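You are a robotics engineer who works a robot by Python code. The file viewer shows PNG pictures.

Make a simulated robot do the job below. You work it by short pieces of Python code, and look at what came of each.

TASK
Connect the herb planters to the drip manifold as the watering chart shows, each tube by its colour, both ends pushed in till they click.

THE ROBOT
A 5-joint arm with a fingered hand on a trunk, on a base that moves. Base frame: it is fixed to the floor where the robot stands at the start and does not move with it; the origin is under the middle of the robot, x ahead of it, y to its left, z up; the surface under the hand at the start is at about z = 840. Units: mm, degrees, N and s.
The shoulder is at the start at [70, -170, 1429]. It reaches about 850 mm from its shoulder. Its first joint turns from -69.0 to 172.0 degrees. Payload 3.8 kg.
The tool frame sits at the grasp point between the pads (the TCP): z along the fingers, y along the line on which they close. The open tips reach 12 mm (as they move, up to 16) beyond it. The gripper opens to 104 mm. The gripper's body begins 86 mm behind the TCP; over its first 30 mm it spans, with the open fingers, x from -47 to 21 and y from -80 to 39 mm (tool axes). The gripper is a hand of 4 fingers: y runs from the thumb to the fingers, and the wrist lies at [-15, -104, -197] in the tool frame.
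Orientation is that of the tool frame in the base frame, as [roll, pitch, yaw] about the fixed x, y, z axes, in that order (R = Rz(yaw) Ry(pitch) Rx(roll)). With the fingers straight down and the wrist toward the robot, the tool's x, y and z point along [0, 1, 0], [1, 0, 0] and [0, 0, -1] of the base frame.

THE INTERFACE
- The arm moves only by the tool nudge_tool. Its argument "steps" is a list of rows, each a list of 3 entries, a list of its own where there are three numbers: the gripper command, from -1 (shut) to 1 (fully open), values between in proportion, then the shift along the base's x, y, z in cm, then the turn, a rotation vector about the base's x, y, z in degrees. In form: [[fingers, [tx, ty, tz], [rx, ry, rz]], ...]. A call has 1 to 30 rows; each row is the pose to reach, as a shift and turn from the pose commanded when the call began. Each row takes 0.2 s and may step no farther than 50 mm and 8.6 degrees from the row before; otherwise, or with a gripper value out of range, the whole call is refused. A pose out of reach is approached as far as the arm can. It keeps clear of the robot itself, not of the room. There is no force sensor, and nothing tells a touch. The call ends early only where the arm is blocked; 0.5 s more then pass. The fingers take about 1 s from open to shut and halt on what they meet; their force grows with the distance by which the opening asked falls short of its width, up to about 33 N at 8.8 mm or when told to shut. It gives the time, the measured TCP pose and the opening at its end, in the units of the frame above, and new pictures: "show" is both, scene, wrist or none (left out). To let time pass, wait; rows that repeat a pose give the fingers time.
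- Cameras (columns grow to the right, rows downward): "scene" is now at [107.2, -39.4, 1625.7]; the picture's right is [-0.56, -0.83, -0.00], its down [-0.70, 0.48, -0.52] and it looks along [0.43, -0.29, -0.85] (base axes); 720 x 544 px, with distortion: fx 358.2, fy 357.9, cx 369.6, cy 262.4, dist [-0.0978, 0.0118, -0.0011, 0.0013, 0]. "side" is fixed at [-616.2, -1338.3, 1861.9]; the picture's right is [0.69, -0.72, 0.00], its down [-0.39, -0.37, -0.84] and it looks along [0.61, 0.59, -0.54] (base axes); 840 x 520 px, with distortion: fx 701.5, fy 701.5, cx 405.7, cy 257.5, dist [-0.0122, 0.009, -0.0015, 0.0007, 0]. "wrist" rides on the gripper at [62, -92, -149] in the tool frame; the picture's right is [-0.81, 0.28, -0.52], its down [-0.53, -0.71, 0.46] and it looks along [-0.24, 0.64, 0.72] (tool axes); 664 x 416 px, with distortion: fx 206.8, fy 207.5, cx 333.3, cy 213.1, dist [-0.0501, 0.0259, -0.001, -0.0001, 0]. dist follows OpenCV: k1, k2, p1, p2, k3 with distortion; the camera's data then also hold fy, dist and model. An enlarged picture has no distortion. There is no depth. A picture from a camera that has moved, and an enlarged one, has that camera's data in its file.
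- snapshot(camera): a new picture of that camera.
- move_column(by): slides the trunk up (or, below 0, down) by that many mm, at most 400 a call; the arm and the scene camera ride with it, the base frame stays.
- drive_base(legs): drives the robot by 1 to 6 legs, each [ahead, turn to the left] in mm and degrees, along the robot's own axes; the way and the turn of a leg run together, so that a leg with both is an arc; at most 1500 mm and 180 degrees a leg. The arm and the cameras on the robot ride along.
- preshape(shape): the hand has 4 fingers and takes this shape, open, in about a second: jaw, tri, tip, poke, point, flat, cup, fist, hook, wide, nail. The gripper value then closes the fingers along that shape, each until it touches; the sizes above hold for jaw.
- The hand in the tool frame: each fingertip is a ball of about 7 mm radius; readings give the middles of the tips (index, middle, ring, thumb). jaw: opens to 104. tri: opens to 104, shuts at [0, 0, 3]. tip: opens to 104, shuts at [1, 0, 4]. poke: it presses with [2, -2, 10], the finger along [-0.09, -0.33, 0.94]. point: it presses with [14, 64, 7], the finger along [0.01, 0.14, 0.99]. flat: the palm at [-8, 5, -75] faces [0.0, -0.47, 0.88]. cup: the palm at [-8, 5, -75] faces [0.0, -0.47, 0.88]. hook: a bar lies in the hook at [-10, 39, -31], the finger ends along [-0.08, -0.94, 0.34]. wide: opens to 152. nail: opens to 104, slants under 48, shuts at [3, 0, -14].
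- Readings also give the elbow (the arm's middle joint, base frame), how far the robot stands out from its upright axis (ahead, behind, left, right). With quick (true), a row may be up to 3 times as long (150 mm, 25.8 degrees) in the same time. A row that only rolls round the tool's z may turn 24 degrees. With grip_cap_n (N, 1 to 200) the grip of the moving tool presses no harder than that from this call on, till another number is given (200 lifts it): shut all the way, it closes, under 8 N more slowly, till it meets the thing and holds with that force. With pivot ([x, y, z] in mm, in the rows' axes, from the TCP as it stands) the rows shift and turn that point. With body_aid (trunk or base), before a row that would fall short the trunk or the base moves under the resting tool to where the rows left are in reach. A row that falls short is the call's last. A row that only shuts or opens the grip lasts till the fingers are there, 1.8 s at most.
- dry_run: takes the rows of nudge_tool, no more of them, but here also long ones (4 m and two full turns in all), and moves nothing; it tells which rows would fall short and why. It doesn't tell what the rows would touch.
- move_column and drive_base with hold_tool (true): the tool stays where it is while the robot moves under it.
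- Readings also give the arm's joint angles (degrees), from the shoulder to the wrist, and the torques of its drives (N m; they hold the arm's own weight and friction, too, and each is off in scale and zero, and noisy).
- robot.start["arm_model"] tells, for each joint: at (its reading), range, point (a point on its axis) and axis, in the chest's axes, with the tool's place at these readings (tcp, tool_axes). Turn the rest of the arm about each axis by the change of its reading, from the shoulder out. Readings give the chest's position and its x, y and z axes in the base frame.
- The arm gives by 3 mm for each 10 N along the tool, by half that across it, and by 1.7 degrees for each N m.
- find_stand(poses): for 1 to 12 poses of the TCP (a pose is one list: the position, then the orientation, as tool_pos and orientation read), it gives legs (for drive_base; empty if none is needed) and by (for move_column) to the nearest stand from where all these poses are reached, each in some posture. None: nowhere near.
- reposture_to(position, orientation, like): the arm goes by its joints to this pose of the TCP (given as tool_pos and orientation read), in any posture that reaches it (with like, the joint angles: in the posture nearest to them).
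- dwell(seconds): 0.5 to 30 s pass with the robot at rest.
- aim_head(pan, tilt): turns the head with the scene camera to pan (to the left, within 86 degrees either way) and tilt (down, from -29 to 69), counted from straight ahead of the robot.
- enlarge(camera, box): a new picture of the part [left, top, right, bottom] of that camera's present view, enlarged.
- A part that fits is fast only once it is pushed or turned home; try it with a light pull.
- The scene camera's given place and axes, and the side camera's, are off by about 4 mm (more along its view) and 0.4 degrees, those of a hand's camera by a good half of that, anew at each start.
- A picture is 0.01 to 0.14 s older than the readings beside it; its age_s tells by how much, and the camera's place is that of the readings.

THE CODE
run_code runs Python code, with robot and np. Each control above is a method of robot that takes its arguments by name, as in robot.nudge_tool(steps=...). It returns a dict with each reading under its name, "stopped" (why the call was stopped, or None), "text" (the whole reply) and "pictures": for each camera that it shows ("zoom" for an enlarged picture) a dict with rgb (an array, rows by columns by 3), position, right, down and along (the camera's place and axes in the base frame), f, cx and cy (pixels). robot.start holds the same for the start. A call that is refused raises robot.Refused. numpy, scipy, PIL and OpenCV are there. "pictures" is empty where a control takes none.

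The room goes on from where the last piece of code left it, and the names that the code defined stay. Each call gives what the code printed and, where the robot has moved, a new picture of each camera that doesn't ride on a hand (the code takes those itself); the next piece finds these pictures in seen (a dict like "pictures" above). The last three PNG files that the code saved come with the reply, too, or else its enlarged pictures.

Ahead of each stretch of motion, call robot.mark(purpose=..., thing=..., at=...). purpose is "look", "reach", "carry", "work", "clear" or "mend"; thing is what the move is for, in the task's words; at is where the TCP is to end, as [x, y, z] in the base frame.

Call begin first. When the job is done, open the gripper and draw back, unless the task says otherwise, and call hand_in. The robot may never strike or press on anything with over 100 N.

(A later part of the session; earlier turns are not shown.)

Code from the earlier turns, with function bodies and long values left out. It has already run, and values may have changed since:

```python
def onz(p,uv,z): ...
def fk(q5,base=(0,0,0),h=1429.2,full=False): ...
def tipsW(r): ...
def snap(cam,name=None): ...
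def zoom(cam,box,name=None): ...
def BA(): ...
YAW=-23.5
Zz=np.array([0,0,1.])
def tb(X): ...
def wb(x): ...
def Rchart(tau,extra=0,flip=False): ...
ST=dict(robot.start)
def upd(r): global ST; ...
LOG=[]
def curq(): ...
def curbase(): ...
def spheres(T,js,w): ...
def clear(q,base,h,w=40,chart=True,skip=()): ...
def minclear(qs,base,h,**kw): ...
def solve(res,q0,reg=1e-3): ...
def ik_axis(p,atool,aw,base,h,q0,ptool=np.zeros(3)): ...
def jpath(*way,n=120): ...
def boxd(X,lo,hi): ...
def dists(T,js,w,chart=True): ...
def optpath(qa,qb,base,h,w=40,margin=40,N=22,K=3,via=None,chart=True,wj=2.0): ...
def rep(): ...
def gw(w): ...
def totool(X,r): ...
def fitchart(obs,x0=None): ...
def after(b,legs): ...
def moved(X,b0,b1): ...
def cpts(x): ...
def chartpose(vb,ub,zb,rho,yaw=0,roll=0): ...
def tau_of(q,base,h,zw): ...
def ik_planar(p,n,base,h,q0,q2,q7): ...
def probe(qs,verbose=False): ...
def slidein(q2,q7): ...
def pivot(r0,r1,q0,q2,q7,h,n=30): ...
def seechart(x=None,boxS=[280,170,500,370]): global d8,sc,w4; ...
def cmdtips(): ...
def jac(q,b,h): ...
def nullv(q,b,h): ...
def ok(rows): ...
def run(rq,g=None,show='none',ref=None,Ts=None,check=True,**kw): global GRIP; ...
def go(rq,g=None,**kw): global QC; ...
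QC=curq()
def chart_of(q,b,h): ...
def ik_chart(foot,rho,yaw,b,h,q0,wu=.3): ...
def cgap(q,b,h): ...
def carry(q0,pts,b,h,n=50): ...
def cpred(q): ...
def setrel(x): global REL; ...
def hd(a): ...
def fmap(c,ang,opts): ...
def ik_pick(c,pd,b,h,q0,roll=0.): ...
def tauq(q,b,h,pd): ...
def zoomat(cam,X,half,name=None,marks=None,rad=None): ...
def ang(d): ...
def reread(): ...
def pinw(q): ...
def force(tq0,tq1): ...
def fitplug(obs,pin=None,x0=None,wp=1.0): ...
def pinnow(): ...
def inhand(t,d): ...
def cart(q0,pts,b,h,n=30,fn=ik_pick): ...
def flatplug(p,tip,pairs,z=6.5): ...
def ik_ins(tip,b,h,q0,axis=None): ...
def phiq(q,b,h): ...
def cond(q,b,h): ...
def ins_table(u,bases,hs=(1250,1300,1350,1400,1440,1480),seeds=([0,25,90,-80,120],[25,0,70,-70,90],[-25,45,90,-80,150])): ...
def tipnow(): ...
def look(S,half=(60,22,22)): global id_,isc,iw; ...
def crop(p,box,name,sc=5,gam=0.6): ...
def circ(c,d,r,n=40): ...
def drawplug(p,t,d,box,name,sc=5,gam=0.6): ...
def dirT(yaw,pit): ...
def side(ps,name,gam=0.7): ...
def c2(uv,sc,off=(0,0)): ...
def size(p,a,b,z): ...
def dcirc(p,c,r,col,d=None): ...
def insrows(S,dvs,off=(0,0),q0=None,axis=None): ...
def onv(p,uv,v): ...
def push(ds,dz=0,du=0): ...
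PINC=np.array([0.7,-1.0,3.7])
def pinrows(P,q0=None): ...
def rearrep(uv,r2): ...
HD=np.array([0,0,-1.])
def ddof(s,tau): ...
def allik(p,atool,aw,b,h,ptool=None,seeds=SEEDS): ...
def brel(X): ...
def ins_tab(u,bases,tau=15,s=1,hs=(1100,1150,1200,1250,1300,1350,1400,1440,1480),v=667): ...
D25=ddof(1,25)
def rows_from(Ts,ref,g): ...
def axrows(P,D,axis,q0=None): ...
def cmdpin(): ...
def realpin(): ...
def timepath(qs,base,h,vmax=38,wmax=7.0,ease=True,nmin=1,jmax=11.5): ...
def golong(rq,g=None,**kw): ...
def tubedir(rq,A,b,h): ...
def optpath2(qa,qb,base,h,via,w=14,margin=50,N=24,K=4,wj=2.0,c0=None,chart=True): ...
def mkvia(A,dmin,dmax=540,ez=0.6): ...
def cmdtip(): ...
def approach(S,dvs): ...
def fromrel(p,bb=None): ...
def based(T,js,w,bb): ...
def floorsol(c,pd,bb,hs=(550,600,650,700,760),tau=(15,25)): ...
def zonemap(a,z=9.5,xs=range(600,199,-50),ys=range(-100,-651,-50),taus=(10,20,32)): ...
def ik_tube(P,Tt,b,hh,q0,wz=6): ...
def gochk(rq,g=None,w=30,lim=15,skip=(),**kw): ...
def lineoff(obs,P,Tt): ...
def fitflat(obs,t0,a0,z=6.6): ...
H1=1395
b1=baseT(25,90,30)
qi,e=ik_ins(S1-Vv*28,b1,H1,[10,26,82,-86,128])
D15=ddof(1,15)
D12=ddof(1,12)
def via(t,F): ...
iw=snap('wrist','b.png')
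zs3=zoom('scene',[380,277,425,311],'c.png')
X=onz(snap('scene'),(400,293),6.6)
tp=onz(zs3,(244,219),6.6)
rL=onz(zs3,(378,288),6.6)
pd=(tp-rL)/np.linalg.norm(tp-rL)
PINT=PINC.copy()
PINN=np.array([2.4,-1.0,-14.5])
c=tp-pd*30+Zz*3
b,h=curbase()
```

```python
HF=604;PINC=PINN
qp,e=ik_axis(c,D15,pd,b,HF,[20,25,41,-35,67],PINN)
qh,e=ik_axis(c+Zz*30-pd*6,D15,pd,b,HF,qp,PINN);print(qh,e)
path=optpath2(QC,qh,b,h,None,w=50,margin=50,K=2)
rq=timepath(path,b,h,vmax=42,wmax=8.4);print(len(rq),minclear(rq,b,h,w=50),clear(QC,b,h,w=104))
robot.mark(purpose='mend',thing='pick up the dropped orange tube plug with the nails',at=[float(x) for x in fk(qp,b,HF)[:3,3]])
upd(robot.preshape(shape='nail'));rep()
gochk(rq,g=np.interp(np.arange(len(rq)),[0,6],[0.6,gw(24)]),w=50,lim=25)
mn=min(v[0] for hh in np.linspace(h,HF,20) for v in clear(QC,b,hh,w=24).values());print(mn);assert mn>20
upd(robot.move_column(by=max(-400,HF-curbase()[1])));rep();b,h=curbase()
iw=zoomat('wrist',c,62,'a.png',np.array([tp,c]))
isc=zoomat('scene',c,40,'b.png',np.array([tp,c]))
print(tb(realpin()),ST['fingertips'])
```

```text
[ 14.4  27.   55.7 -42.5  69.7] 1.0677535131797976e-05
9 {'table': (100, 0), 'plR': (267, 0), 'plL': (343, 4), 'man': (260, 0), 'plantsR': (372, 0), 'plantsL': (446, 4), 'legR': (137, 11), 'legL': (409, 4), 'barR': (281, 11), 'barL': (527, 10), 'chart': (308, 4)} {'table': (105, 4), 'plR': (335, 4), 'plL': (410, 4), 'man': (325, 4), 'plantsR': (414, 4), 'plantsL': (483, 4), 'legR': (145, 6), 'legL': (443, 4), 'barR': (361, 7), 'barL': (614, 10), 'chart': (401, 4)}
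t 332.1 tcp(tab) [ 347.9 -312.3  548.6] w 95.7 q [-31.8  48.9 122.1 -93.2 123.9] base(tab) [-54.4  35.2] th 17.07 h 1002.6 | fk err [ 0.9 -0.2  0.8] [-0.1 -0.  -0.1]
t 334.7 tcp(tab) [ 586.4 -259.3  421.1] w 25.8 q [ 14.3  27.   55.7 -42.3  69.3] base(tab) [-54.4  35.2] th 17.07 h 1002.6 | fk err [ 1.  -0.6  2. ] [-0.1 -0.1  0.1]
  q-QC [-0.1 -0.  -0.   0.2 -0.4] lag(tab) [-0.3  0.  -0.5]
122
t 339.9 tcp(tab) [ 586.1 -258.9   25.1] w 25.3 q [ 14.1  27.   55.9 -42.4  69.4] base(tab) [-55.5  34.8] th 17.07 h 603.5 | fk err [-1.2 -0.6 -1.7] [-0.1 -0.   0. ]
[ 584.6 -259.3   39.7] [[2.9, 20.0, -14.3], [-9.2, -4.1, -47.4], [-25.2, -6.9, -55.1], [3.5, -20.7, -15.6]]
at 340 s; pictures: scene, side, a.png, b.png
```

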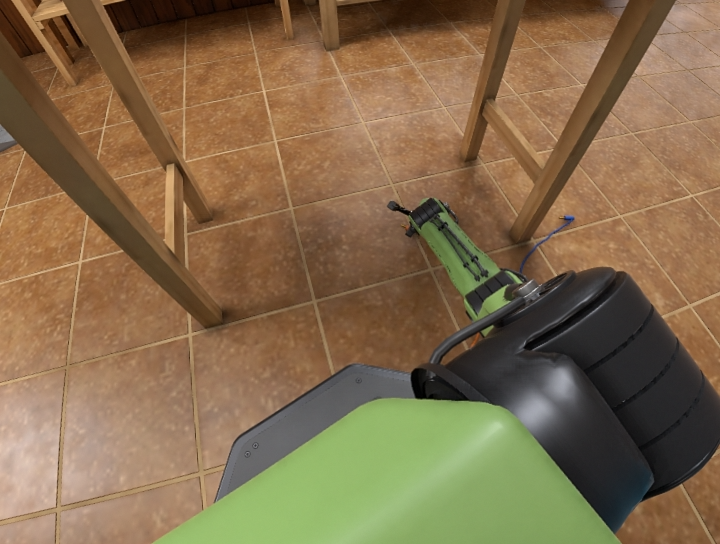

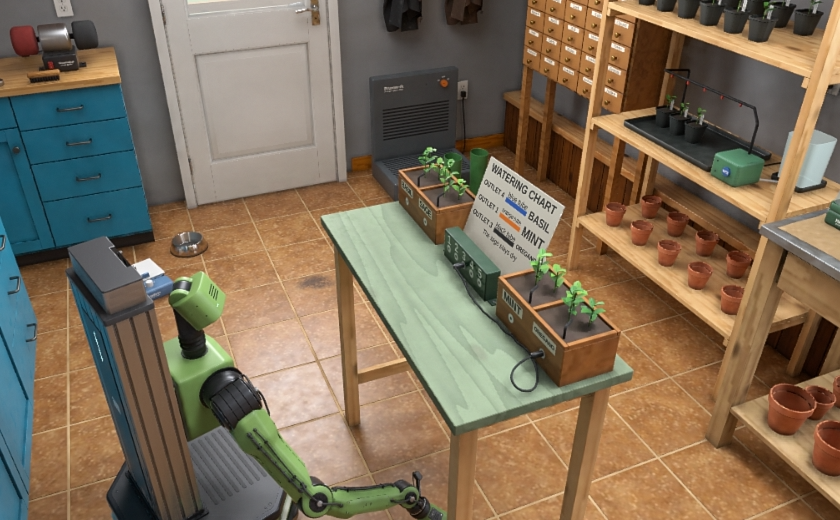

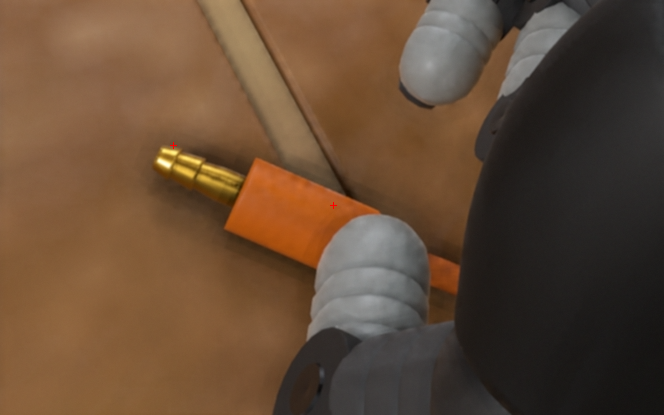

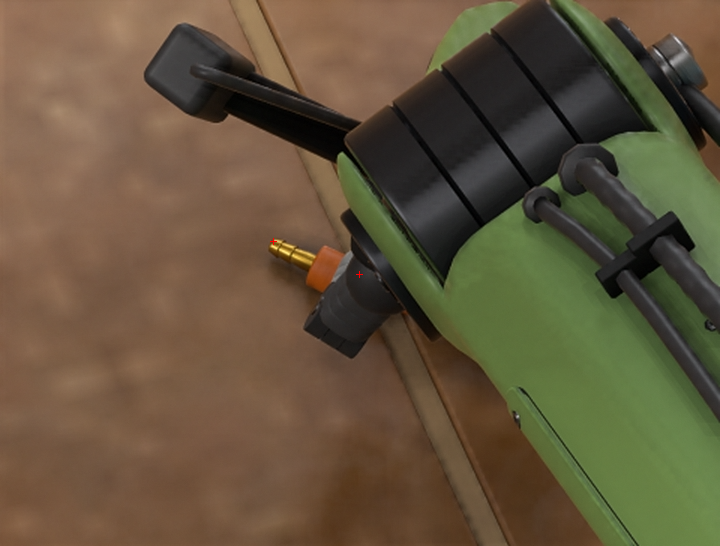

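```python
obs=[(iw,'tip',(157,157)),(iw,'front',(240,194)),(iw,'side',(360,203)),(iw,'side',(305,264)),(iw,'side',(258,159)),(iw,'side',(228,231))]
tp,pd,e=fitflat(obs,tp,pd);print(tb(tp),ang(pd),e)
c=tp-pd*31+Zz*3.2
lag=realpin()-cmdpin();print('lag',tb(lag))
rq=axrows([c-lag*0.7+Zz*z for z in (19,9,3,0)],D15,pd);print(rq[-1],phiq(rq[-1],b,h))
tq0=np.array(ST['joint torques'])
go(rq,g=gw(24))
print('tips',tb(tipsW(ST)[[0,3]]),'pin',tb(realpin()),tb(c),'F',tb(force(tq0,ST['joint torques'])))
iw=zoomat('wrist',c,55,'a.png',np.array([tp,c]))
```

```text
[ 612.  -232.1    6.6] 42.10693894119772 0.06675625922134326
lag [-0.6  1.1  0.6]
[ 20.1  24.8  42.4 -35.5  67.4] -3.315196635676643
t 341.1 tcp(tab) [ 588.1 -251.6   -5.4] w 25.3 q [ 19.8  24.8  42.8 -35.6  66.9] base(tab) [-55.4  34.7] th 17.07 h 603.6 | fk err [ 0.6 -1.9 -0.2] [-0.   0.1 -0.1]
  q-QC [-0.3  0.   0.4 -0.1 -0.5] lag(tab) [-1.3 -0.2 -0.4]
tips [[ 601.6 -267.4    8. ]
 [ 574.2 -237.4   11.7]] pin [ 587.  -252.4    9.3] [ 589.  -252.9    9.8] F [-0.2  0.   0.4]
at 341 s; pictures: scene, side, a.png
```

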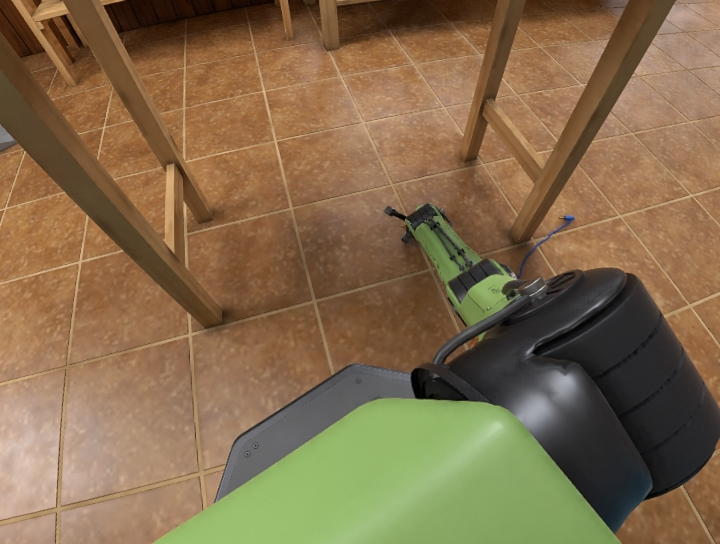

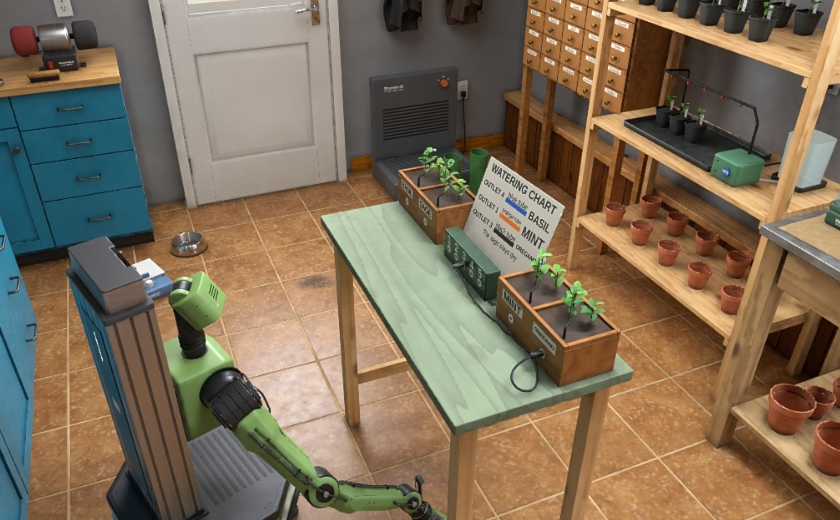

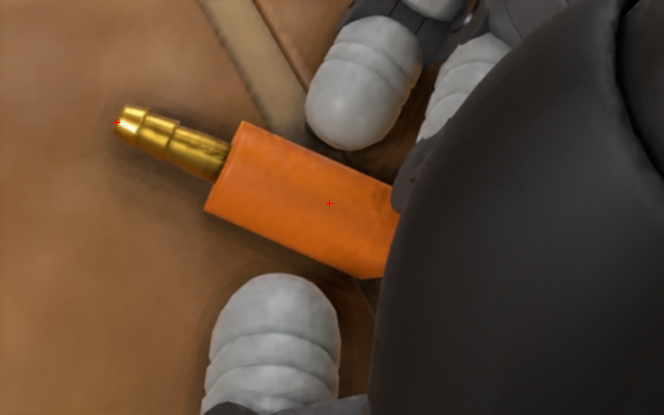

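```python
p=cmdpin()-Zz*1.3+pd*1.0
go(axrows([p,p],ddof(1,16),pd),g=[gw(24),-1],grip_cap_n=5)
print('tips',tb(tipsW(ST)[[0,3]]),ST['fingertips'],'F',tb(force(tq0,ST['joint torques'])))
wg0=zoomat('wrist',realpin(),55,'a.png')
go(axrows([p+Zz*z for z in (4,11,19,28,40,50)],ddof(1,16),pd))
wg1=zoomat('wrist',realpin(),55,'b.png');isc=zoomat('scene',realpin(),30,'c.png')
print(ST['fingertips'])
```

```text
t 342.6 tcp(tab) [ 591.4 -252.5   -7.3] w 10.4 q [ 19.7  24.8  42.1 -33.8  67.4] base(tab) [-55.6  34.7] th 17.07 h 603.6 | fk err [-1.3 -0.3  0.3] [0. 0. 0.]
  q-QC [-0.3  0.1  0.2  0.2 -0.6] lag(tab) [-1.2 -1.2 -0.5]
tips [[ 598.1 -261.1    6.4]
 [ 582.1 -243.5    9.1]] [[2.9, 10.2, -13.9], [-9.7, -3.9, -49.2], [-24.8, -7.0, -56.6], [3.5, -13.7, -15.4]] F [ 2.3 -3.2  0.5]
t 344.2 tcp(tab) [ 591.6 -252.9   42.9] w 9.2 q [ 13.   27.5  61.4 -46.1  70.5] base(tab) [-55.4  34.7] th 17.07 h 603.6 | fk err [-1.3  0.3  0.5] [-0.  -0.  -0.1]
  q-QC [-0.3  0.1  0.4 -0.2 -0.4] lag(tab) [-1.9 -0.5 -0.2]
[[3.1, 10.9, -13.6], [-9.4, -4.1, -54.0], [-24.7, -5.5, -62.9], [2.2, -14.5, -15.1]]
at 344 s; pictures: scene, side, a.png, b.png, c.png
```

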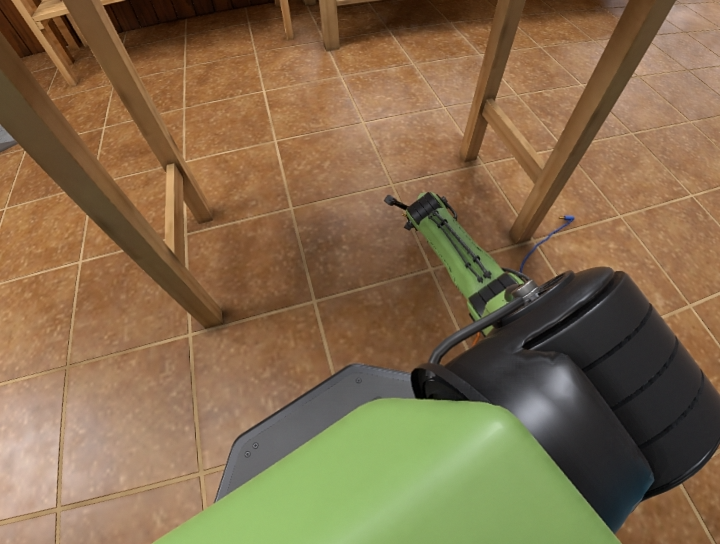

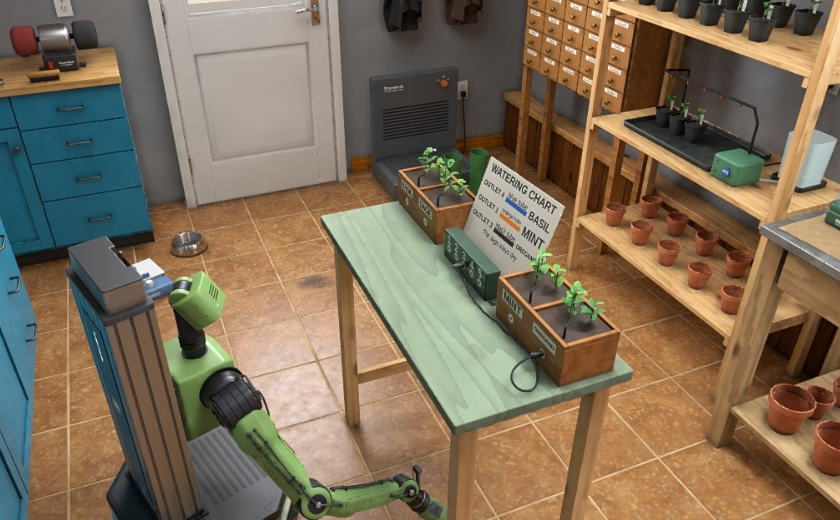

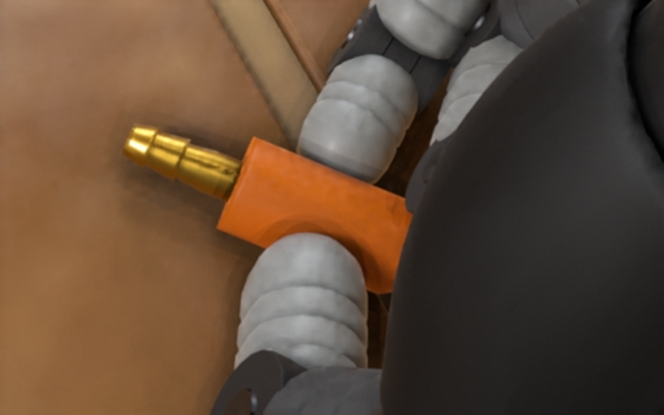

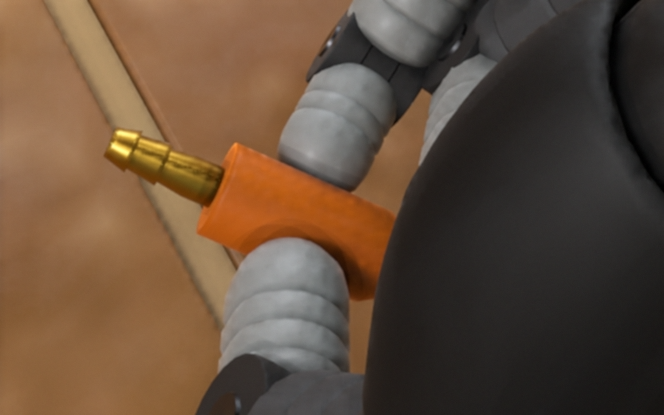

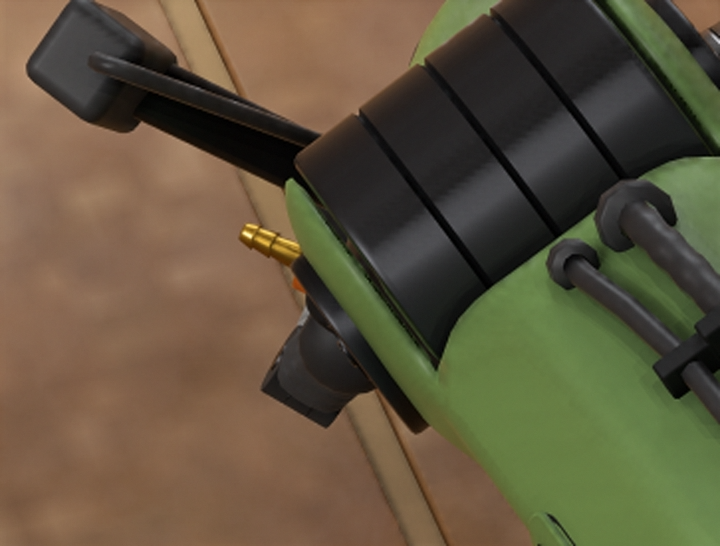

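```python
b,h=curbase()
qc,e=ik_axis(wb([345,-300,165]),D12,dirT(18,0),b,h,[-31,48,120,-90,120],PINC);print(qc,e)
path=optpath2(QC,qc,b,h,via,K=2,margin=45)
rq=timepath(path,b,h,vmax=34,wmax=7)
bc=[based(*fk(q,b,h,True),14,b)[0].min().round() for q in rq];print(bc,minclear(rq,b,h,w=14)['legR']);assert min(bc)>25
mc=[clear(qc,b,hh,w=14)['table'][0] for hh in range(600,1400,25)];print(min(mc));assert min(mc)>35
robot.mark(purpose='carry',thing='orange tube plug to outlet 1',at=[float(x) for x in fk(qi,b1,H1)[:3,3]])
gochk(rq,w=14,lim=25)
assert ST['width']>3
wa=zoomat('wrist',realpin(),55,'a.png')
upd(robot.move_column(by=395));rep()
iw=zoomat('wrist',realpin(),55,'b.png')
if ST['width']>3:
    upd(robot.move_column(by=min(400,H1-curbase()[1])));rep()
    iw=zoomat('wrist',realpin(),55,'b.png');id_=zoomat('side',realpin(),28,'c.png')
```

```text
[-34.5  50.3 123.8 -88.9 122.8] 4.191768796623804e-06
[np.float64(38.0), np.float64(40.0), np.float64(39.0), np.float64(42.0), np.float64(53.0), np.float64(63.0), np.float64(73.0), np.float64(78.0), np.float64(77.0), np.float64(85.0), np.float64(88.0)] (131, 11)
63
t 346.9 tcp(tab) [ 343.8 -301.9  149.8] w 8.4 q [-35.   50.7 123.9 -88.4 122.9] base(tab) [-55.4  34.7] th 17.07 h 603.6 | fk err [ 1.  -0.8  0.4] [-0.1  0.1  0. ]
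  q-QC [-0.5  0.4  0.1  0.5  0.1] lag(tab) [-1.2 -0.9 -0.2]
t 352.4 tcp(tab) [ 344.6 -303.   544.2] w 6.5 q [-34.8  50.4 123.7 -88.5 122.4] base(tab) [-55.9  35.5] th 17.07 h 999.2 | fk err [0.1 1.7 0.4] [ 0.  -0.  -0.1]
t 358.0 tcp(tab) [ 344.4 -301.1  939.9] w 0.0 q [-34.8  50.7 124.1 -89.  122.6] base(tab) [-55.3  35.3] th 17.07 h 1392.2 | fk err [ 0.5 -0.8  0.3] [-0.1  0.   0. ]
at 358 s; pictures: scene, side, a.png, b.png, c.png
```

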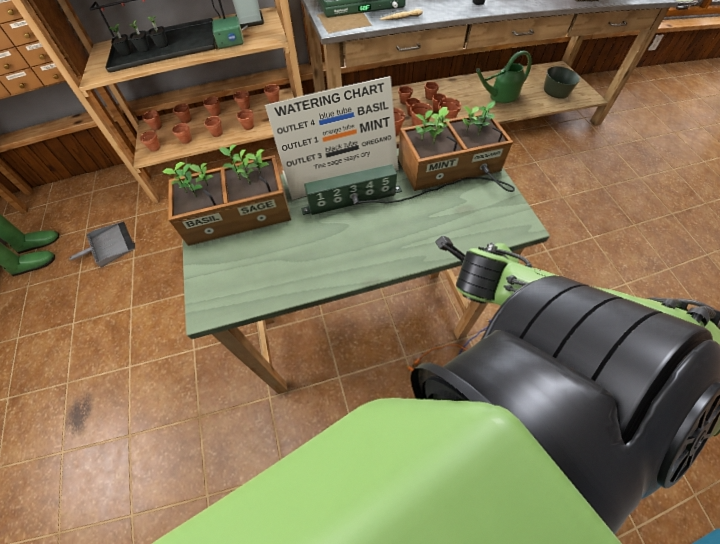

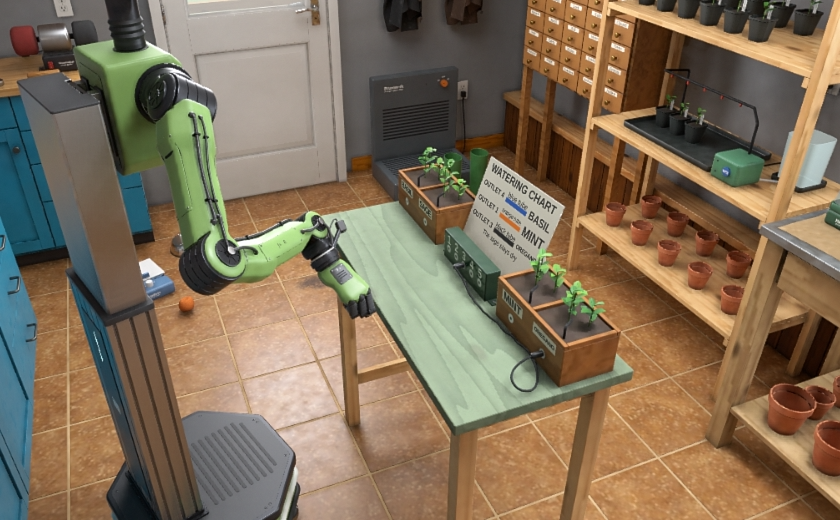

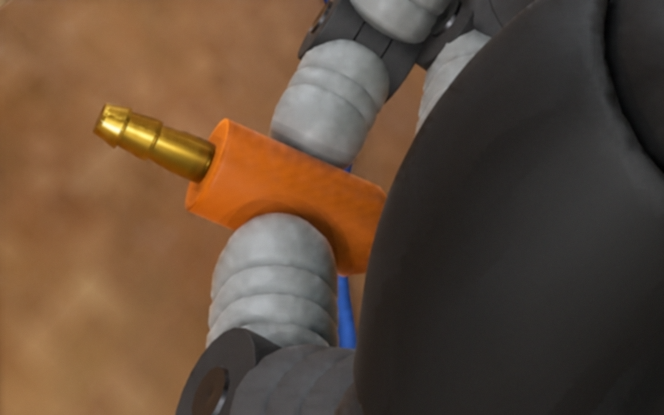

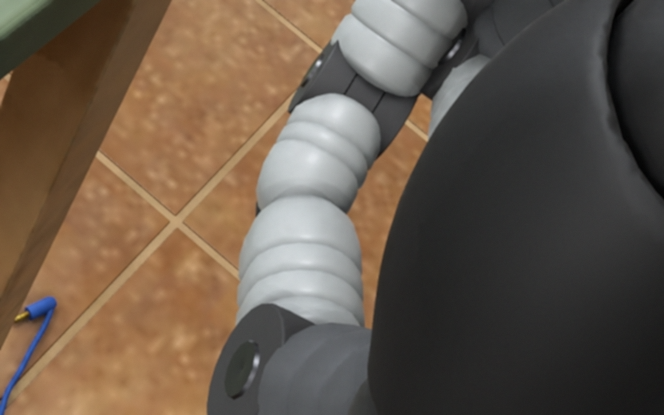

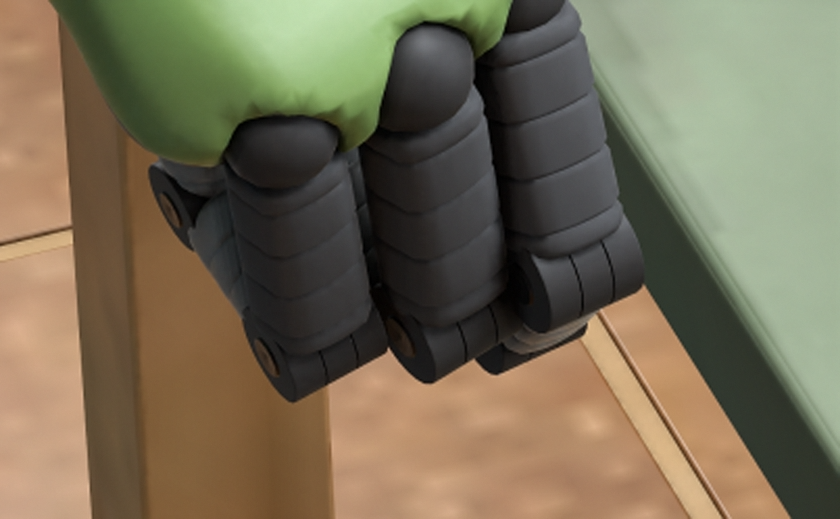

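```python
tqs=[np.array(r['joint torques']) for r in LOG[-3:]]
print([r['time_s'] for r in LOG[-3:]],tb(force(tqs[0],tqs[1])),tb(force(tqs[2],tqs[1])))
iw=snap('wrist','a.png');zs=zoom('scene',[385,320,485,395],'b.png')
```

```text
[346.9, 352.4, 358.0] [ 0.6 -0.3 -2.2] [-0.2 -0.1  0.4]
at 358 s; pictures: a.png, b.png
```

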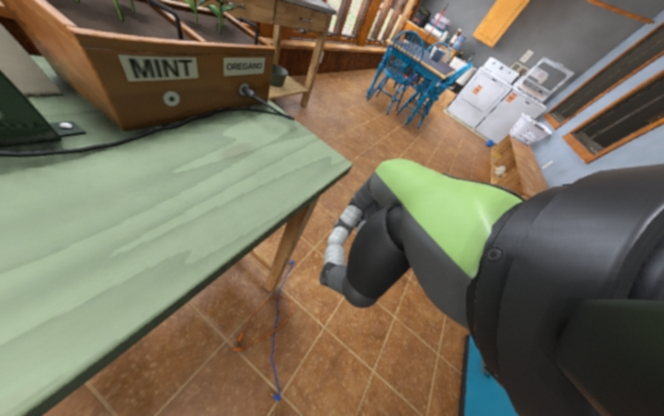

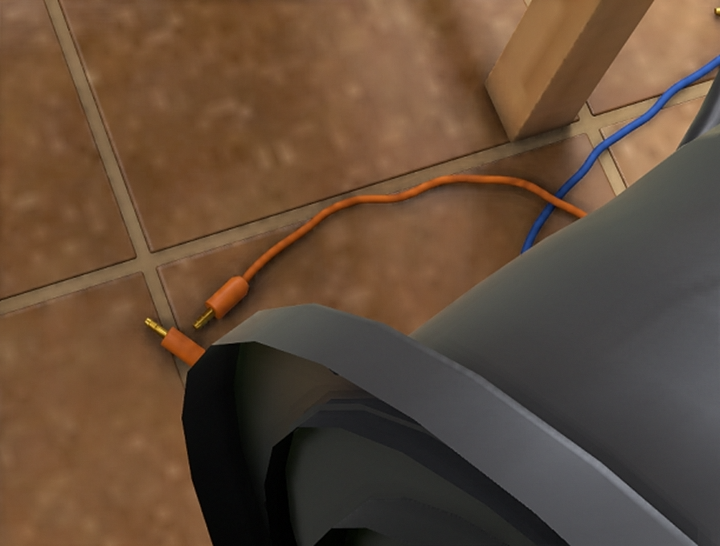

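```python
zw=zoom('wrist',[205,285,333,365],'a.png');zw2=zoom('wrist',[225,345,338,416],'b.png')
print(tb(onz(zs,(147,321),6.6)),tb(onz(zs,(195,326),6.6)))
```

```text
[ 422.2 -249.9    6.6] [ 410.3 -277.7    6.6]
at 358 s; pictures: a.png, b.png
```

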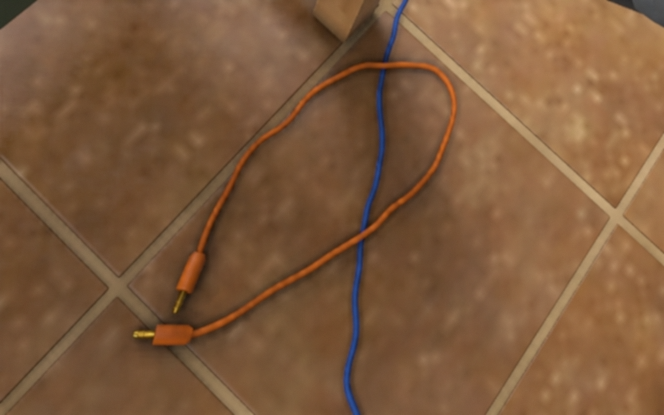

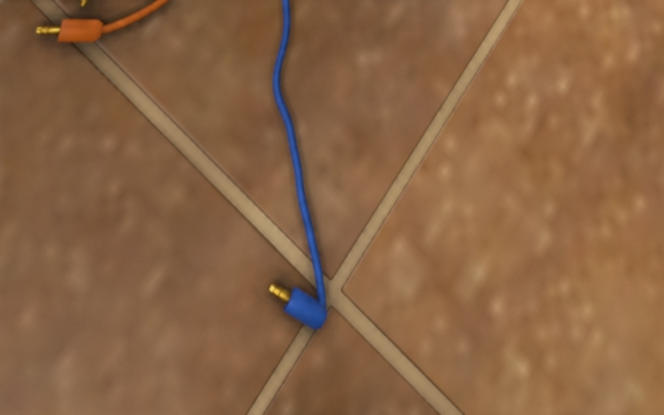

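```python
px=np.array([(200,252),(220,205),(250,150),(290,118),(315,90),(350,71),(385,66),(420,66),(443,76),(453,100),(449,135),(435,168),(410,195),(385,217),(363,236),(320,262),(270,292),(230,318),(192,334)],float)
OT=np.array([onz(zw,uv,7) for uv in px]);sl=np.r_[0,np.cumsum(np.linalg.norm(np.diff(OT,axis=0),axis=1))]
b,h=curbase()
for i in range(1,len(OT)-1):
    Tt=OT[i+1]-OT[i-1];Tt/=np.linalg.norm(Tt);o=[]
    if 6<i<16:
        for sg in (1,-1):
            for hh in (560,605,660):
                q,e=ik_pick(OT[i]-np.array([0,0,18]),sg*Tt,b,hh,[0,40,70,-50,110])
                if e<1:o.append('%d h%d %s tau%.0f leg%d'%(sg,hh,q.round().astype(int),np.degrees(np.arcsin(fk(q,b,hh)[:3,2]@Tt*sg)),clear(q,b,hh,w=24)['legR'][0]))
    print(i,round(sl[i]),tb(OT[i]).round()[:2],brel(OT[i]).round(),'dir %.0f'%ang(Tt),o)
print(sl[-1])
```

```text
1 37 [ 441. -346.] [ 363. -510.] dir -70 []
2 84 [ 455. -391.] [ 363. -557.] dir -85 []
3 126 [ 449. -432.] [ 345. -594.] dir -95 []
4 157 [ 449. -463.] [ 336. -625.] dir -100 []
5 193 [ 437. -497.] [ 315. -653.] dir -121 []
6 226 [ 415. -522.] [ 286. -670.] dir -135 []
7 260 [ 389. -544.] [ 255. -684.] dir -149 ['1 h560 [  5  44  44 -59  58] tau28 leg-6', '1 h605 [  9  42  29 -42  61] tau19 leg5', '-1 h560 [  5  44  44 -59  58] tau-28 leg-6', '-1 h605 [  9  42  29 -42  61] tau-19 leg5']
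8 286 [ 365. -552.] [ 229. -685.] dir 177 ['1 h560 [-28  51  64 -37 144] tau-27 leg75', '1 h605 [-16  44  48 -32 131] tau-23 leg63', '-1 h560 [-28  51  64 -37 144] tau27 leg75', '-1 h605 [-16  44  48 -32 131] tau23 leg63']
9 311 [ 342. -541.] [ 211. -668.] dir 138 ['1 h560 [-16  44  65 -70 165] tau-34 leg57', '1 h605 [ -5  40  47 -62 154] tau-27 leg38', '-1 h560 [-16  44  65 -70 165] tau34 leg57', '-1 h605 [ -5  40  47 -62 154] tau27 leg38']
10 343 [ 324. -515.] [ 201. -637.] dir 116 ['1 h605 [  3  36  41 -76 169] tau-30 leg41', '-1 h605 [  3  36  41 -76 169] tau30 leg41']
11 374 [ 315. -485.] [ 201. -606.] dir 96 ['1 h560 [-45  59  70   2  61] tau-10 leg82', '1 h605 [-35  49  64  -2  43] tau-18 leg83', '1 h660 [-21  39  45   5  28] tau-22 leg83', '-1 h560 [-45  59  70   2  61] tau10 leg82', '-1 h605 [-35  49  64  -2  43] tau18 leg83', '-1 h660 [-21  39  45   5  28] tau22 leg83']
12 406 [ 317. -454.] [ 213. -577.] dir 82 ['1 h560 [-46  59  76  -5  77] tau-1 leg86', '1 h605 [-35  48  72 -14  57] tau-12 leg86', '1 h660 [-23  39  54  -8  44] tau-14 leg87', '-1 h560 [-46  59  76  -5  77] tau1 leg86', '-1 h605 [-35  48  72 -14  57] tau12 leg86', '-1 h660 [-23  39  54  -8  44] tau14 leg87']
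13 433 [ 323. -426.] [ 226. -552.] dir 79 ['1 h560 [-46  58  81  -9  81] tau2 leg89', '1 h605 [-35  47  76 -20  60] tau-9 leg91', '1 h660 [-24  38  59 -12  48] tau-11 leg91', '-1 h560 [-46  58  81  -9  81] tau-2 leg89', '-1 h605 [-35  47  76 -20  60] tau9 leg91', '-1 h660 [-24  38  59 -12  48] tau11 leg91']
14 457 [ 328. -404.] [ 237. -532.] dir 72 ['1 h560 [-44  56  88 -22  83] tau0 leg97', '1 h605 [-34  45  79 -25  67] tau-6 leg98', '1 h660 [-24  37  63 -16  56] tau-6 leg98', '-1 h560 [-44  56  88 -22  83] tau-0 leg97', '-1 h605 [-34  45  79 -25  67] tau6 leg98', '-1 h660 [-24  37  63 -16  56] tau6 leg98']
15 497 [ 343. -367.] [ 262. -501.] dir 68 ['1 h560 [-37  49  95 -41  74] tau-6 leg112', '1 h605 [-31  42  83 -31  68] tau-3 leg111', '1 h660 [-23  35  66 -19  60] tau-1 leg110', '-1 h560 [-37  49  95 -41  74] tau6 leg112', '-1 h605 [-31  42  83 -31  68] tau3 leg111', '-1 h660 [-23  35  66 -19  60] tau1 leg110']
16 540 [ 359. -326.] [ 290. -467.] dir 69 []
17 574 [ 371. -294.] [ 311. -440.] dir 65 []
603.4236986756595
at 358 s; pictures: none, as the robot has not moved
```

```python
b,h=curbase()
legs=[[92,8]];b1=after(b,legs);print(tb([b1[0],b1[1],0]),b1[2]-YAW)
def ik_lay(P,xdir,bb,hh,q0,ptool=PINN):
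    def res(q):
        T=fk(q,bb,hh);return np.r_[3*(T[:3,3]+T[:3,:3]@ptool-P),40*(T[:3,0]-xdir),40*(T[:3,2]+Zz),2*max(0,35-q[2])]
    return solve(res,np.array(q0,float))
S0_=np.array([630,15.]);ld=np.array([-np.cos(np.radians(63)),-np.sin(np.radians(63))])
for hh in (1392,1480):
    q=np.array([40,50,80,-100,160.]);print(hh)
    for d,z in ((70,450),(150,385),(250,320),(340,230),(410,130),(450,50),(465,15)):
        P=wb([*(S0_+ld*d),840+z]);q,e=ik_lay(P,dirT(-100,0),b1,hh,q);T=fk(q,b1,hh)
        print('  ',d,z,tb(P).round(),q.round(),'x dir %.0f xz %.2f phi %.0f'%(ang(T[:3,0]),T[2,0],phiq(q,b1,hh)),clear(q,b1,hh,w=10)['table'])
for a in (45,55,65,75,85):
    o=[]
    for hh in (1300,1392,1480):
        q,e=ik_axis(wb([600,-45,849]),D12,dirT(a,0),b1,hh,[0,20,90,-60,60],PINT);o.append('%s phi%.0f'%(q.round().astype(int),phiq(q,b1,hh)))
    print(a,o)
for u in (-300,-400):
    for hh in (1150,1200,1250):
        print(u,hh,[q.round() for q in allik(wb([385,u,650]),D25,HD,b1,hh,ptool=PINT,seeds=([-43,30,80,36,-51],[-30,50,60,60,-30],[0,50,60,60,-30]))])
```

```text
[30.5 68.3  0. ] 25.069327655330337
1392
   70 450 [ 598.  -47. 1290.] [  25.   28.  143. -114. -112.] x dir -115 xz -0.53 phi -58 (238, 12)
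   150 385 [ 562. -119. 1225.] [  10.   41.  143. -114.  -83.] x dir -139 xz -0.59 phi -53 (262, 12)
   250 320 [ 517. -208. 1160.] [ -19.   59.  143. -114. -108.] x dir -119 xz 0.31 phi -72 (264, 11)
   340 230 [ 476. -288. 1070.] [-57.  82. 133. -94. -80.] x dir -112 xz 0.50 phi -59 (173, 11)
   410 130 [ 444. -350.  970.] [-65.  77. 117. -69. -82.] x dir -103 xz 0.47 phi -56 (85, 11)
   450 50 [ 426. -386.  890.] [-65.  70.  99. -33. -83.] x dir -100 xz 0.18 phi -61 (23, 7)
   465 15 [ 419. -399.  855.] [-61.  63.  84.  -5. -82.] x dir -101 xz -0.11 phi -61 (0, 7)
1480
   70 450 [ 598.  -47. 1290.] [  11.   32.  140. -114.  171.] x dir -63 xz 0.59 phi -50 (319, 12)
   150 385 [ 562. -119. 1225.] [  -5.   42.  139. -114.  171.] x dir -49 xz 0.70 phi -32 (345, 11)
   250 320 [ 517. -208. 1160.] [ -21.   52.  133. -114.  171.] x dir -27 xz 0.70 phi -11 (298, 11)
   340 230 [ 476. -288. 1070.] [ -23.   47.  114. -114.  171.] x dir -32 xz 0.60 phi 1 (207, 10)
   410 130 [ 444. -350.  970.] [  -6.   37.   73. -114.  170.] x dir -53 xz 0.48 phi 13 (104, 10)
   450 50 [ 426. -386.  890.] [ 10.  34.  33. -93. 163.] x dir -59 xz 0.33 phi 16 (24, 10)
   465 15 [ 419. -399.  855.] [  5.  33.  33. -80. 169.] x dir -59 xz 0.42 phi 8 (-1, 10)
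45 ['[  2  25 107 -90  78] phi-7', '[  2  22  90 -74  78] phi-11', '[  6  18  68 -57  76] phi-15']
55 ['[ -1  27 109 -83  71] phi-3', '[ -1  22  92 -68  70] phi-7', '[  4  18  69 -52  67] phi-11']
65 ['[ -5  28 111 -74  65] phi2', '[ -4  23  93 -60  62] phi-2', '[  2  19  71 -45  59] phi-6']
75 ['[-10  31 112 -62  60] phi9', '[ -7  24  94 -50  55] phi4', '[ -1  19  71 -35  50] phi1']
85 ['[-15  34 111 -48  56] phi16', '[-11  26  93 -35  49] phi12', '[ -4  20  70 -20  43] phi10']
-300 1150 [array([-52.,  51.,  59.,  72., -44.])]
-300 1200 [array([-44.,  42.,  53.,  67., -44.])]
-300 1250 [array([-35.,  34.,  42.,  66., -45.])]
-400 1150 [array([-40.,  48.,  30.,  87., -37.])]
-400 1200 []
-400 1250 []
at 358 s; pictures: none, as the robot has not moved
```

```python
def ik_lay(P,xdir,bb,hh,q0,ptool=PINN):
    def res(q):
        T=fk(q,bb,hh);return np.r_[3*(T[:3,3]+T[:3,:3]@ptool-P),60*(T[:3,0]-xdir),20*(T[:3,2]+Zz),2*max(0,35-q[2]),2*max(0,q[2]-130),2*max(0,-105-q[3]),2*max(0,-58-q[0]),2*max(0,4-q[1])]
    return solve(res,np.array(q0,float))
S0_=np.array([632,-390.]);ld=np.array([np.cos(np.radians(119)),np.sin(np.radians(119))])
for hh in (1392,1480):
    q=np.array([0,60,100,-60,40.]);print(hh)
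    for d,z in ((70,450),(150,385),(250,320),(340,230),(410,130),(450,50),(465,20)):
        P=wb([*(S0_+ld*d),840+z]);q,e=ik_lay(P,dirT(125,0),b1,hh,q);T=fk(q,b1,hh)
        print('  ',d,z,tb(P).round(),q.round(),'x dir %.0f xz %.2f phi %.0f'%(ang(T[:3,0]),T[2,0],phiq(q,b1,hh)),clear(q,b1,hh,w=10)['table'])
for a in (-80,-65,-50,-35,-20,0):
    o=[]
    for hh in (1250,1320,1392):
        for q in allik(wb([600,-340,849]),D15,dirT(a,0),b1,hh,ptool=PINT,seeds=([0,40,80,-80,160],[0,40,80,-80,-160])): o.append('%d %s phi%.0f'%(hh,q.round().astype(int),phiq(q,b1,hh)))
    print(a,o)
for u in (0,50):
    for hh in (1150,1200,1250):
        print(u,hh,[q.round() for q in allik(wb([385,u,650]),D25,HD,b1,hh,ptool=PINT,seeds=([-43,30,80,36,-51],[-30,10,60,60,-30]))])
```

```text
1392
   70 450 [ 598. -329. 1290.] [   3.   75.  117. -114.  -31.] x dir -178 xz -0.86 phi -31 (407, 4)
   150 385 [ 559. -259. 1225.] [ -12.   76.  134. -114.    6.] x dir 135 xz -0.95 phi -11 (346, 4)
   250 320 [ 511. -171. 1160.] [  -8.   55.  143. -114.    2.] x dir 123 xz -0.81 phi -11 (293, 7)
   340 230 [ 467.  -93. 1070.] [  -9.   33.  143. -113.    4.] x dir 117 xz -0.52 phi -13 (203, 7)
   410 130 [433. -31. 970.] [ -11.   16.  131. -105.   -3.] x dir 122 xz -0.29 phi -23 (102, 7)
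   450 50 [414.   4. 890.] [-38.  18. 116. -21.  12.] x dir 119 xz -0.06 phi 20 (31, 10)
   465 20 [407.  17. 860.] [-33.  10. 115. -35.   4.] x dir 118 xz -0.11 phi 9 (8, 7)
1480
   70 450 [ 598. -329. 1290.] [   7.   63.  107. -114.  -32.] x dir 160 xz -0.78 phi -38 (416, 6)
   150 385 [ 559. -259. 1225.] [  -3.   57.  122. -114.  -11.] x dir 139 xz -0.83 phi -26 (364, 6)
   250 320 [ 511. -171. 1160.] [ -12.   47.  134. -108.   10.] x dir 114 xz -0.69 phi -13 (297, 7)
   340 230 [ 467.  -93. 1070.] [-53.  87. 126. -30.  79.] x dir 125 xz 0.00 phi 1 (205, 10)
   410 130 [433. -31. 970.] [-38.  26. 110. -12.  21.] x dir 121 xz -0.04 phi 22 (103, 10)
   450 50 [414.   4. 890.] [-29.  10. 101. -27.   3.] x dir 118 xz -0.12 phi 8 (28, 7)
   465 20 [407.  17. 860.] [-24.   6.  97. -39.  -3.] x dir 120 xz -0.13 phi -3 (10, 7)
-80 ['1320 [-40  62  88 -23 -99] phi-80', '1392 [ -25   45   70  -12 -119] phi-83']
-65 ['1320 [  33   39   35 -106  151] phi4']
-50 ['1320 [  22   40   52 -107  143] phi5', '1392 [ 25  37  36 -90 146] phi-0']
-35 ['1320 [  12   42   66 -104  135] phi6', '1392 [ 14  38  51 -89 138] phi1']
-20 ['1250 [   4   49   85 -111  125] phi12', '1320 [  3  44  76 -99 129] phi8', '1392 [  6  39  62 -84 130] phi2']
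0 ['1250 [-10  54  96 -99 121] phi17', '1320 [ -8  48  86 -87 122] phi10', '1392 [ -5  42  71 -73 121] phi4']
0 1150 [array([-46.,   3., 112.,   5., -72.])]
0 1200 [array([-42.,   2.,  99.,  13., -72.])]
0 1250 [array([-36.,   2.,  85.,  21., -73.])]
50 1150 [array([-43., -11., 110.,   3., -83.])]
50 1200 [array([-38.,  -8.,  98.,  11., -81.])]
50 1250 [array([-33.,  -6.,  84.,  19., -79.])]
at 358 s; pictures: none, as the robot has not moved
```

```python
def ik_lay(P,xdir,bb,hh,q0,ptool=PINN):
    def res(q):
        T=fk(q,bb,hh);return np.r_[3*(T[:3,3]+T[:3,:3]@ptool-P),40*(T[:3,0]-xdir),30*(T[:3,2]+Zz),40*T[2,1],2*max(0,32-q[2]),2*max(0,q[2]-130),2*max(0,-108-q[3]),2*max(0,-58-q[0]),2*max(0,-8-q[1])]
    return solve(res,np.array(q0,float))
b,h=curbase()
def trylay(S0_,a,xa,bb,hh,q):
    ld=np.array([np.cos(np.radians(a)),np.sin(np.radians(a))]);print('from',S0_,'toward',a,'x',xa,hh)
    for d,z in ((70,450),(150,385),(250,320),(340,230),(410,130),(465,25)):
        P=wb([*(S0_+ld*d),840+z]);q,e=ik_lay(P,dirT(xa,0),bb,hh,q);T=fk(q,bb,hh)
        print('  ',d,z,tb(P).round(),q.round(),'x dir %.0f xz %.2f phi %.0f'%(ang(T[:3,0]),T[2,0],phiq(q,bb,hh)),'z',tb(T[:3,2]).round(1),clear(q,bb,hh,w=10)['table'])
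trylay(np.array([632,-390.]),119,120,b,1485,[40,30,70,-100,0])
trylay(np.array([632,60.]),-119,-120,b,1485,[40,0,70,-100,-130])
trylay(np.array([632,60.]),-119,-90,b,1485,[40,0,70,-100,160])
trylay(np.array([632,60.]),-119,61,b,1485,[40,0,70,-100,60])
```

```text
from [ 632. -390.] toward 119 x 120 1485
   70 450 [ 598. -329. 1290.] [  48.   39.   76. -109.  -20.] x dir 98 xz -0.51 phi -22 z [-0.4 -0.5 -0.8] (424, 7)
   150 385 [ 559. -259. 1225.] [  29.   35.   99. -108.   -6.] x dir 94 xz -0.54 phi -13 z [-0.2 -0.5 -0.8] (361, 7)
   250 320 [ 511. -171. 1160.] [ 10.  29. 118. -96.   6.] x dir 96 xz -0.43 phi -2 z [ 0.  -0.4 -0.9] (296, 7)
   340 230 [ 467.  -93. 1070.] [ -2.  17. 117. -79.   4.] x dir 104 xz -0.26 phi 0 z [ 0.1 -0.3 -1. ] (206, 7)
   410 130 [433. -31. 970.] [ -7.   7. 104. -61.  -4.] x dir 111 xz -0.15 phi -1 z [ 0.  -0.1 -1. ] (105, 7)
   465 25 [407.  17. 865.] [ -5.  -0.  82. -40.  -9.] x dir 114 xz -0.09 phi -1 z [ 0.  -0.1 -1. ] (11, 7)
from [632.  60.] toward -119 x -120 1485
   70 450 [ 598.   -1. 1290.] [  44.    3.  100. -114. -111.] x dir -140 xz -0.45 phi -44 z [ 0.7 -0.4 -0.6] (376, 12)
   150 385 [ 559.  -71. 1225.] [  30.   10.  110. -113. -119.] x dir -133 xz -0.32 phi -54 z [ 0.7 -0.5 -0.5] (346, 12)
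   250 320 [ 511. -159. 1160.] [  16.   19.  113. -113. -136.] x dir -120 xz 0.03 phi -62 z [ 0.8 -0.5 -0.5] (289, 11)
   340 230 [ 467. -237. 1070.] [   9.   25.  100. -114. -152.] x dir -107 xz 0.39 phi -41 z [ 0.6 -0.5 -0.6] (200, 11)
   410 130 [ 433. -299.  970.] [  35.   24.   31. -110. -171.] x dir -95 xz 0.43 phi 1 z [-0.1 -0.4 -0.9] (106, 10)
   465 25 [ 407. -347.  865.] [  22.   25.   31.  -81. -168.] x dir -95 xz 0.46 phi -14 z [ 0.2 -0.5 -0.9] (11, 10)
from [632.  60.] toward -119 x -90 1485
   70 450 [ 598.   -1. 1290.] [  37.    5.  109. -114.  171.] x dir -68 xz 0.16 phi -66 z [ 0.9  0.3 -0.4] (357, 12)
   150 385 [ 559.  -71. 1225.] [  25.   13.  115. -114.  171.] x dir -70 xz 0.27 phi -58 z [ 0.9  0.2 -0.5] (344, 12)
   250 320 [ 511. -159. 1160.] [  12.   23.  117. -114.  171.] x dir -68 xz 0.41 phi -44 z [ 0.8  0.  -0.6] (287, 11)
   340 230 [ 467. -237. 1070.] [   6.   27.  103. -114.  171.] x dir -66 xz 0.44 phi -26 z [ 0.6 -0.2 -0.8] (203, 7)
   410 130 [ 433. -299.  970.] [  35.   25.   31. -111.  167.] x dir -78 xz 0.19 phi 8 z [-0.1 -0.2 -1. ] (104, 10)
   465 25 [ 407. -347.  865.] [ 22.  25.  31. -83. 167.] x dir -72 xz 0.29 phi -5 z [ 0.2 -0.2 -1. ] (11, 10)
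from [632.  60.] toward -119 x 61 1485
   70 450 [ 598.   -1. 1290.] [  42.   10.  103. -109.   33.] x dir 74 xz 0.21 phi -2 z [ 0.   0.2 -1. ] (371, 12)
   150 385 [ 559.  -71. 1225.] [  28.   17.  111. -108.   38.] x dir 67 xz 0.10 phi -2 z [ 0.   0.1 -1. ] (350, 12)
   250 320 [ 511. -159. 1160.] [  12.   29.  117. -103.   47.] x dir 60 xz -0.02 phi 1 z [ 0. -0. -1.] (295, 10)
   340 230 [ 467. -237. 1070.] [ -9.  39. 114. -82.  63.] x dir 58 xz -0.05 phi 5 z [ 0.1 -0.1 -1. ] (205, 10)
   410 130 [ 433. -299.  970.] [-20.  41.  98. -56.  69.] x dir 59 xz -0.02 phi 4 z [ 0.  -0.1 -1. ] (105, 10)
   465 25 [ 407. -347.  865.] [-16.  35.  71. -33.  63.] x dir 60 xz -0.01 phi 1 z [ 0. -0. -1.] (11, 7)
at 358 s; pictures: none, as the robot has not moved
```

```python
b,h=curbase();HF=600
PO=(OT[8]+OT[9])/2;TO=OT[8]-OT[9];TO/=np.linalg.norm(TO);print(tb(PO),ang(TO))
for hh in (570,600):
    for ta in (10,18,25):
        q,e=ik_axis(PO,ddof(1,ta),TO,b,hh,[-10,42,48,-45,140],PINN);print(hh,ta,q.round(),e.round(1),'phi %.0f'%phiq(q,b,hh),clear(q,b,hh,w=24)['legR'])
D18=ddof(1,18)
qp,e=ik_axis(PO,D18,TO,b,HF,[-10,42,48,-45,140],PINN);qh,e=ik_axis(PO+Zz*35-TO*8,D18,TO,b,HF,qp,PINN)
path=optpath2(QC,qh,b,995,None,w=24,margin=45,K=2);rq=timepath(path,b,995,vmax=42,wmax=8.4);print(len(rq),minclear(rq,b,995,w=24))
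print(min(v[0] for hh in np.linspace(995,HF,20) for v in clear(qh,b,hh,w=24).values()))
```

```text
[ 353.7 -546.6    7. ] -24.483458110285035
570 10 [ -4.  43.  50. -70. 127.] 0.0 phi 11 (18, 4)
570 18 [-10.  44.  56. -66. 137.] 0.0 phi 8 (31, 4)
570 25 [-16.  45.  60. -60. 146.] 0.0 phi 4 (44, 4)
600 10 [  2.  41.  39. -61. 125.] 0.0 phi 7 (12, 4)
600 18 [ -6.  42.  46. -57. 135.] 0.0 phi 4 (27, 4)
600 25 [-11.  43.  51. -51. 144.] 0.0 phi 0 (42, 4)
9 {'table': (122, 4), 'plR': (337, 4), 'plL': (423, 4), 'man': (336, 4), 'plantsR': (425, 4), 'plantsL': (499, 4), 'legR': (39, 4), 'legL': (449, 4), 'barR': (218, 10), 'barL': (643, 4), 'chart': (408, 4)}
39
at 358 s; pictures: none, as the robot has not moved
```

```python
D24=ddof(1,24)
qp,e=ik_axis(PO,D24,TO,b,HF,[-10,42,48,-45,140],PINN);qh,e=ik_axis(PO+Zz*35-TO*8,D24,TO,b,HF,qp,PINN)
robot.mark(purpose='mend',thing='pick up the dropped orange tube by its middle',at=[float(x) for x in fk(qp,b,HF)[:3,3]])
mn=min(clear(QC,b,hh,w=24)['table'][0] for hh in np.linspace(h,995,20));assert mn>30,mn
upd(robot.move_column(by=-397));rep();b,h=curbase()
path=optpath2(QC,qh,b,h,None,w=24,margin=45,K=2);rq=timepath(path,b,h,vmax=42,wmax=8.4)
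gochk(rq,g=np.linspace(-0.8,gw(22),len(rq)),lim=25)
mn=min(v[0] for hh in np.linspace(h,HF,20) for v in clear(QC,b,hh,w=24).values());print(mn);assert mn>25
upd(robot.move_column(by=max(-400,HF-curbase()[1])));rep();b,h=curbase()
iw=zoomat('wrist',PO,110,'a.png',OT[6:12])
isc=zoomat('scene',PO,60,'b.png',OT[6:12])
print(tb(realpin()),ST['fingertips'])
```

```text
t 362.9 tcp(tab) [ 345.  -302.1  544.6] w 0.0 q [-34.6  50.3 123.9 -88.8 122.2] base(tab) [-54.1  35.2] th 17.07 h 997.8 | fk err [ 1.9  0.9 -0.4] [-0.1 -0.  -0. ]
t 365.8 tcp(tab) [ 347.5 -546.9  425.1] w 20.9 q [-17.7  45.8  63.4 -62.5 145.4] base(tab) [-54.1  35.2] th 17.07 h 997.9 | fk err [ 0.4 -0.6  0. ] [ 0.   0.1 -0. ]
  q-QC [-0.4  0.1  0.2  0.4 -0.7] lag(tab) [-1.8 -0.2 -0.7]
50
t 370.7 tcp(tab) [ 346.6 -547.    26.6] w 20.9 q [-17.4  45.6  63.2 -62.8 145.5] base(tab) [-55.   34.5] th 17.07 h 601.4 | fk err [ 0.2 -0.3  1.1] [-0.1  0.1  0.1]
[ 344.3 -543.3   40.7] [[3.1, 18.2, -12.8], [-9.1, -4.1, -47.2], [-25.9, -6.4, -54.5], [3.3, -18.8, -14.9]]
at 371 s; pictures: scene, side, a.png, b.png
```

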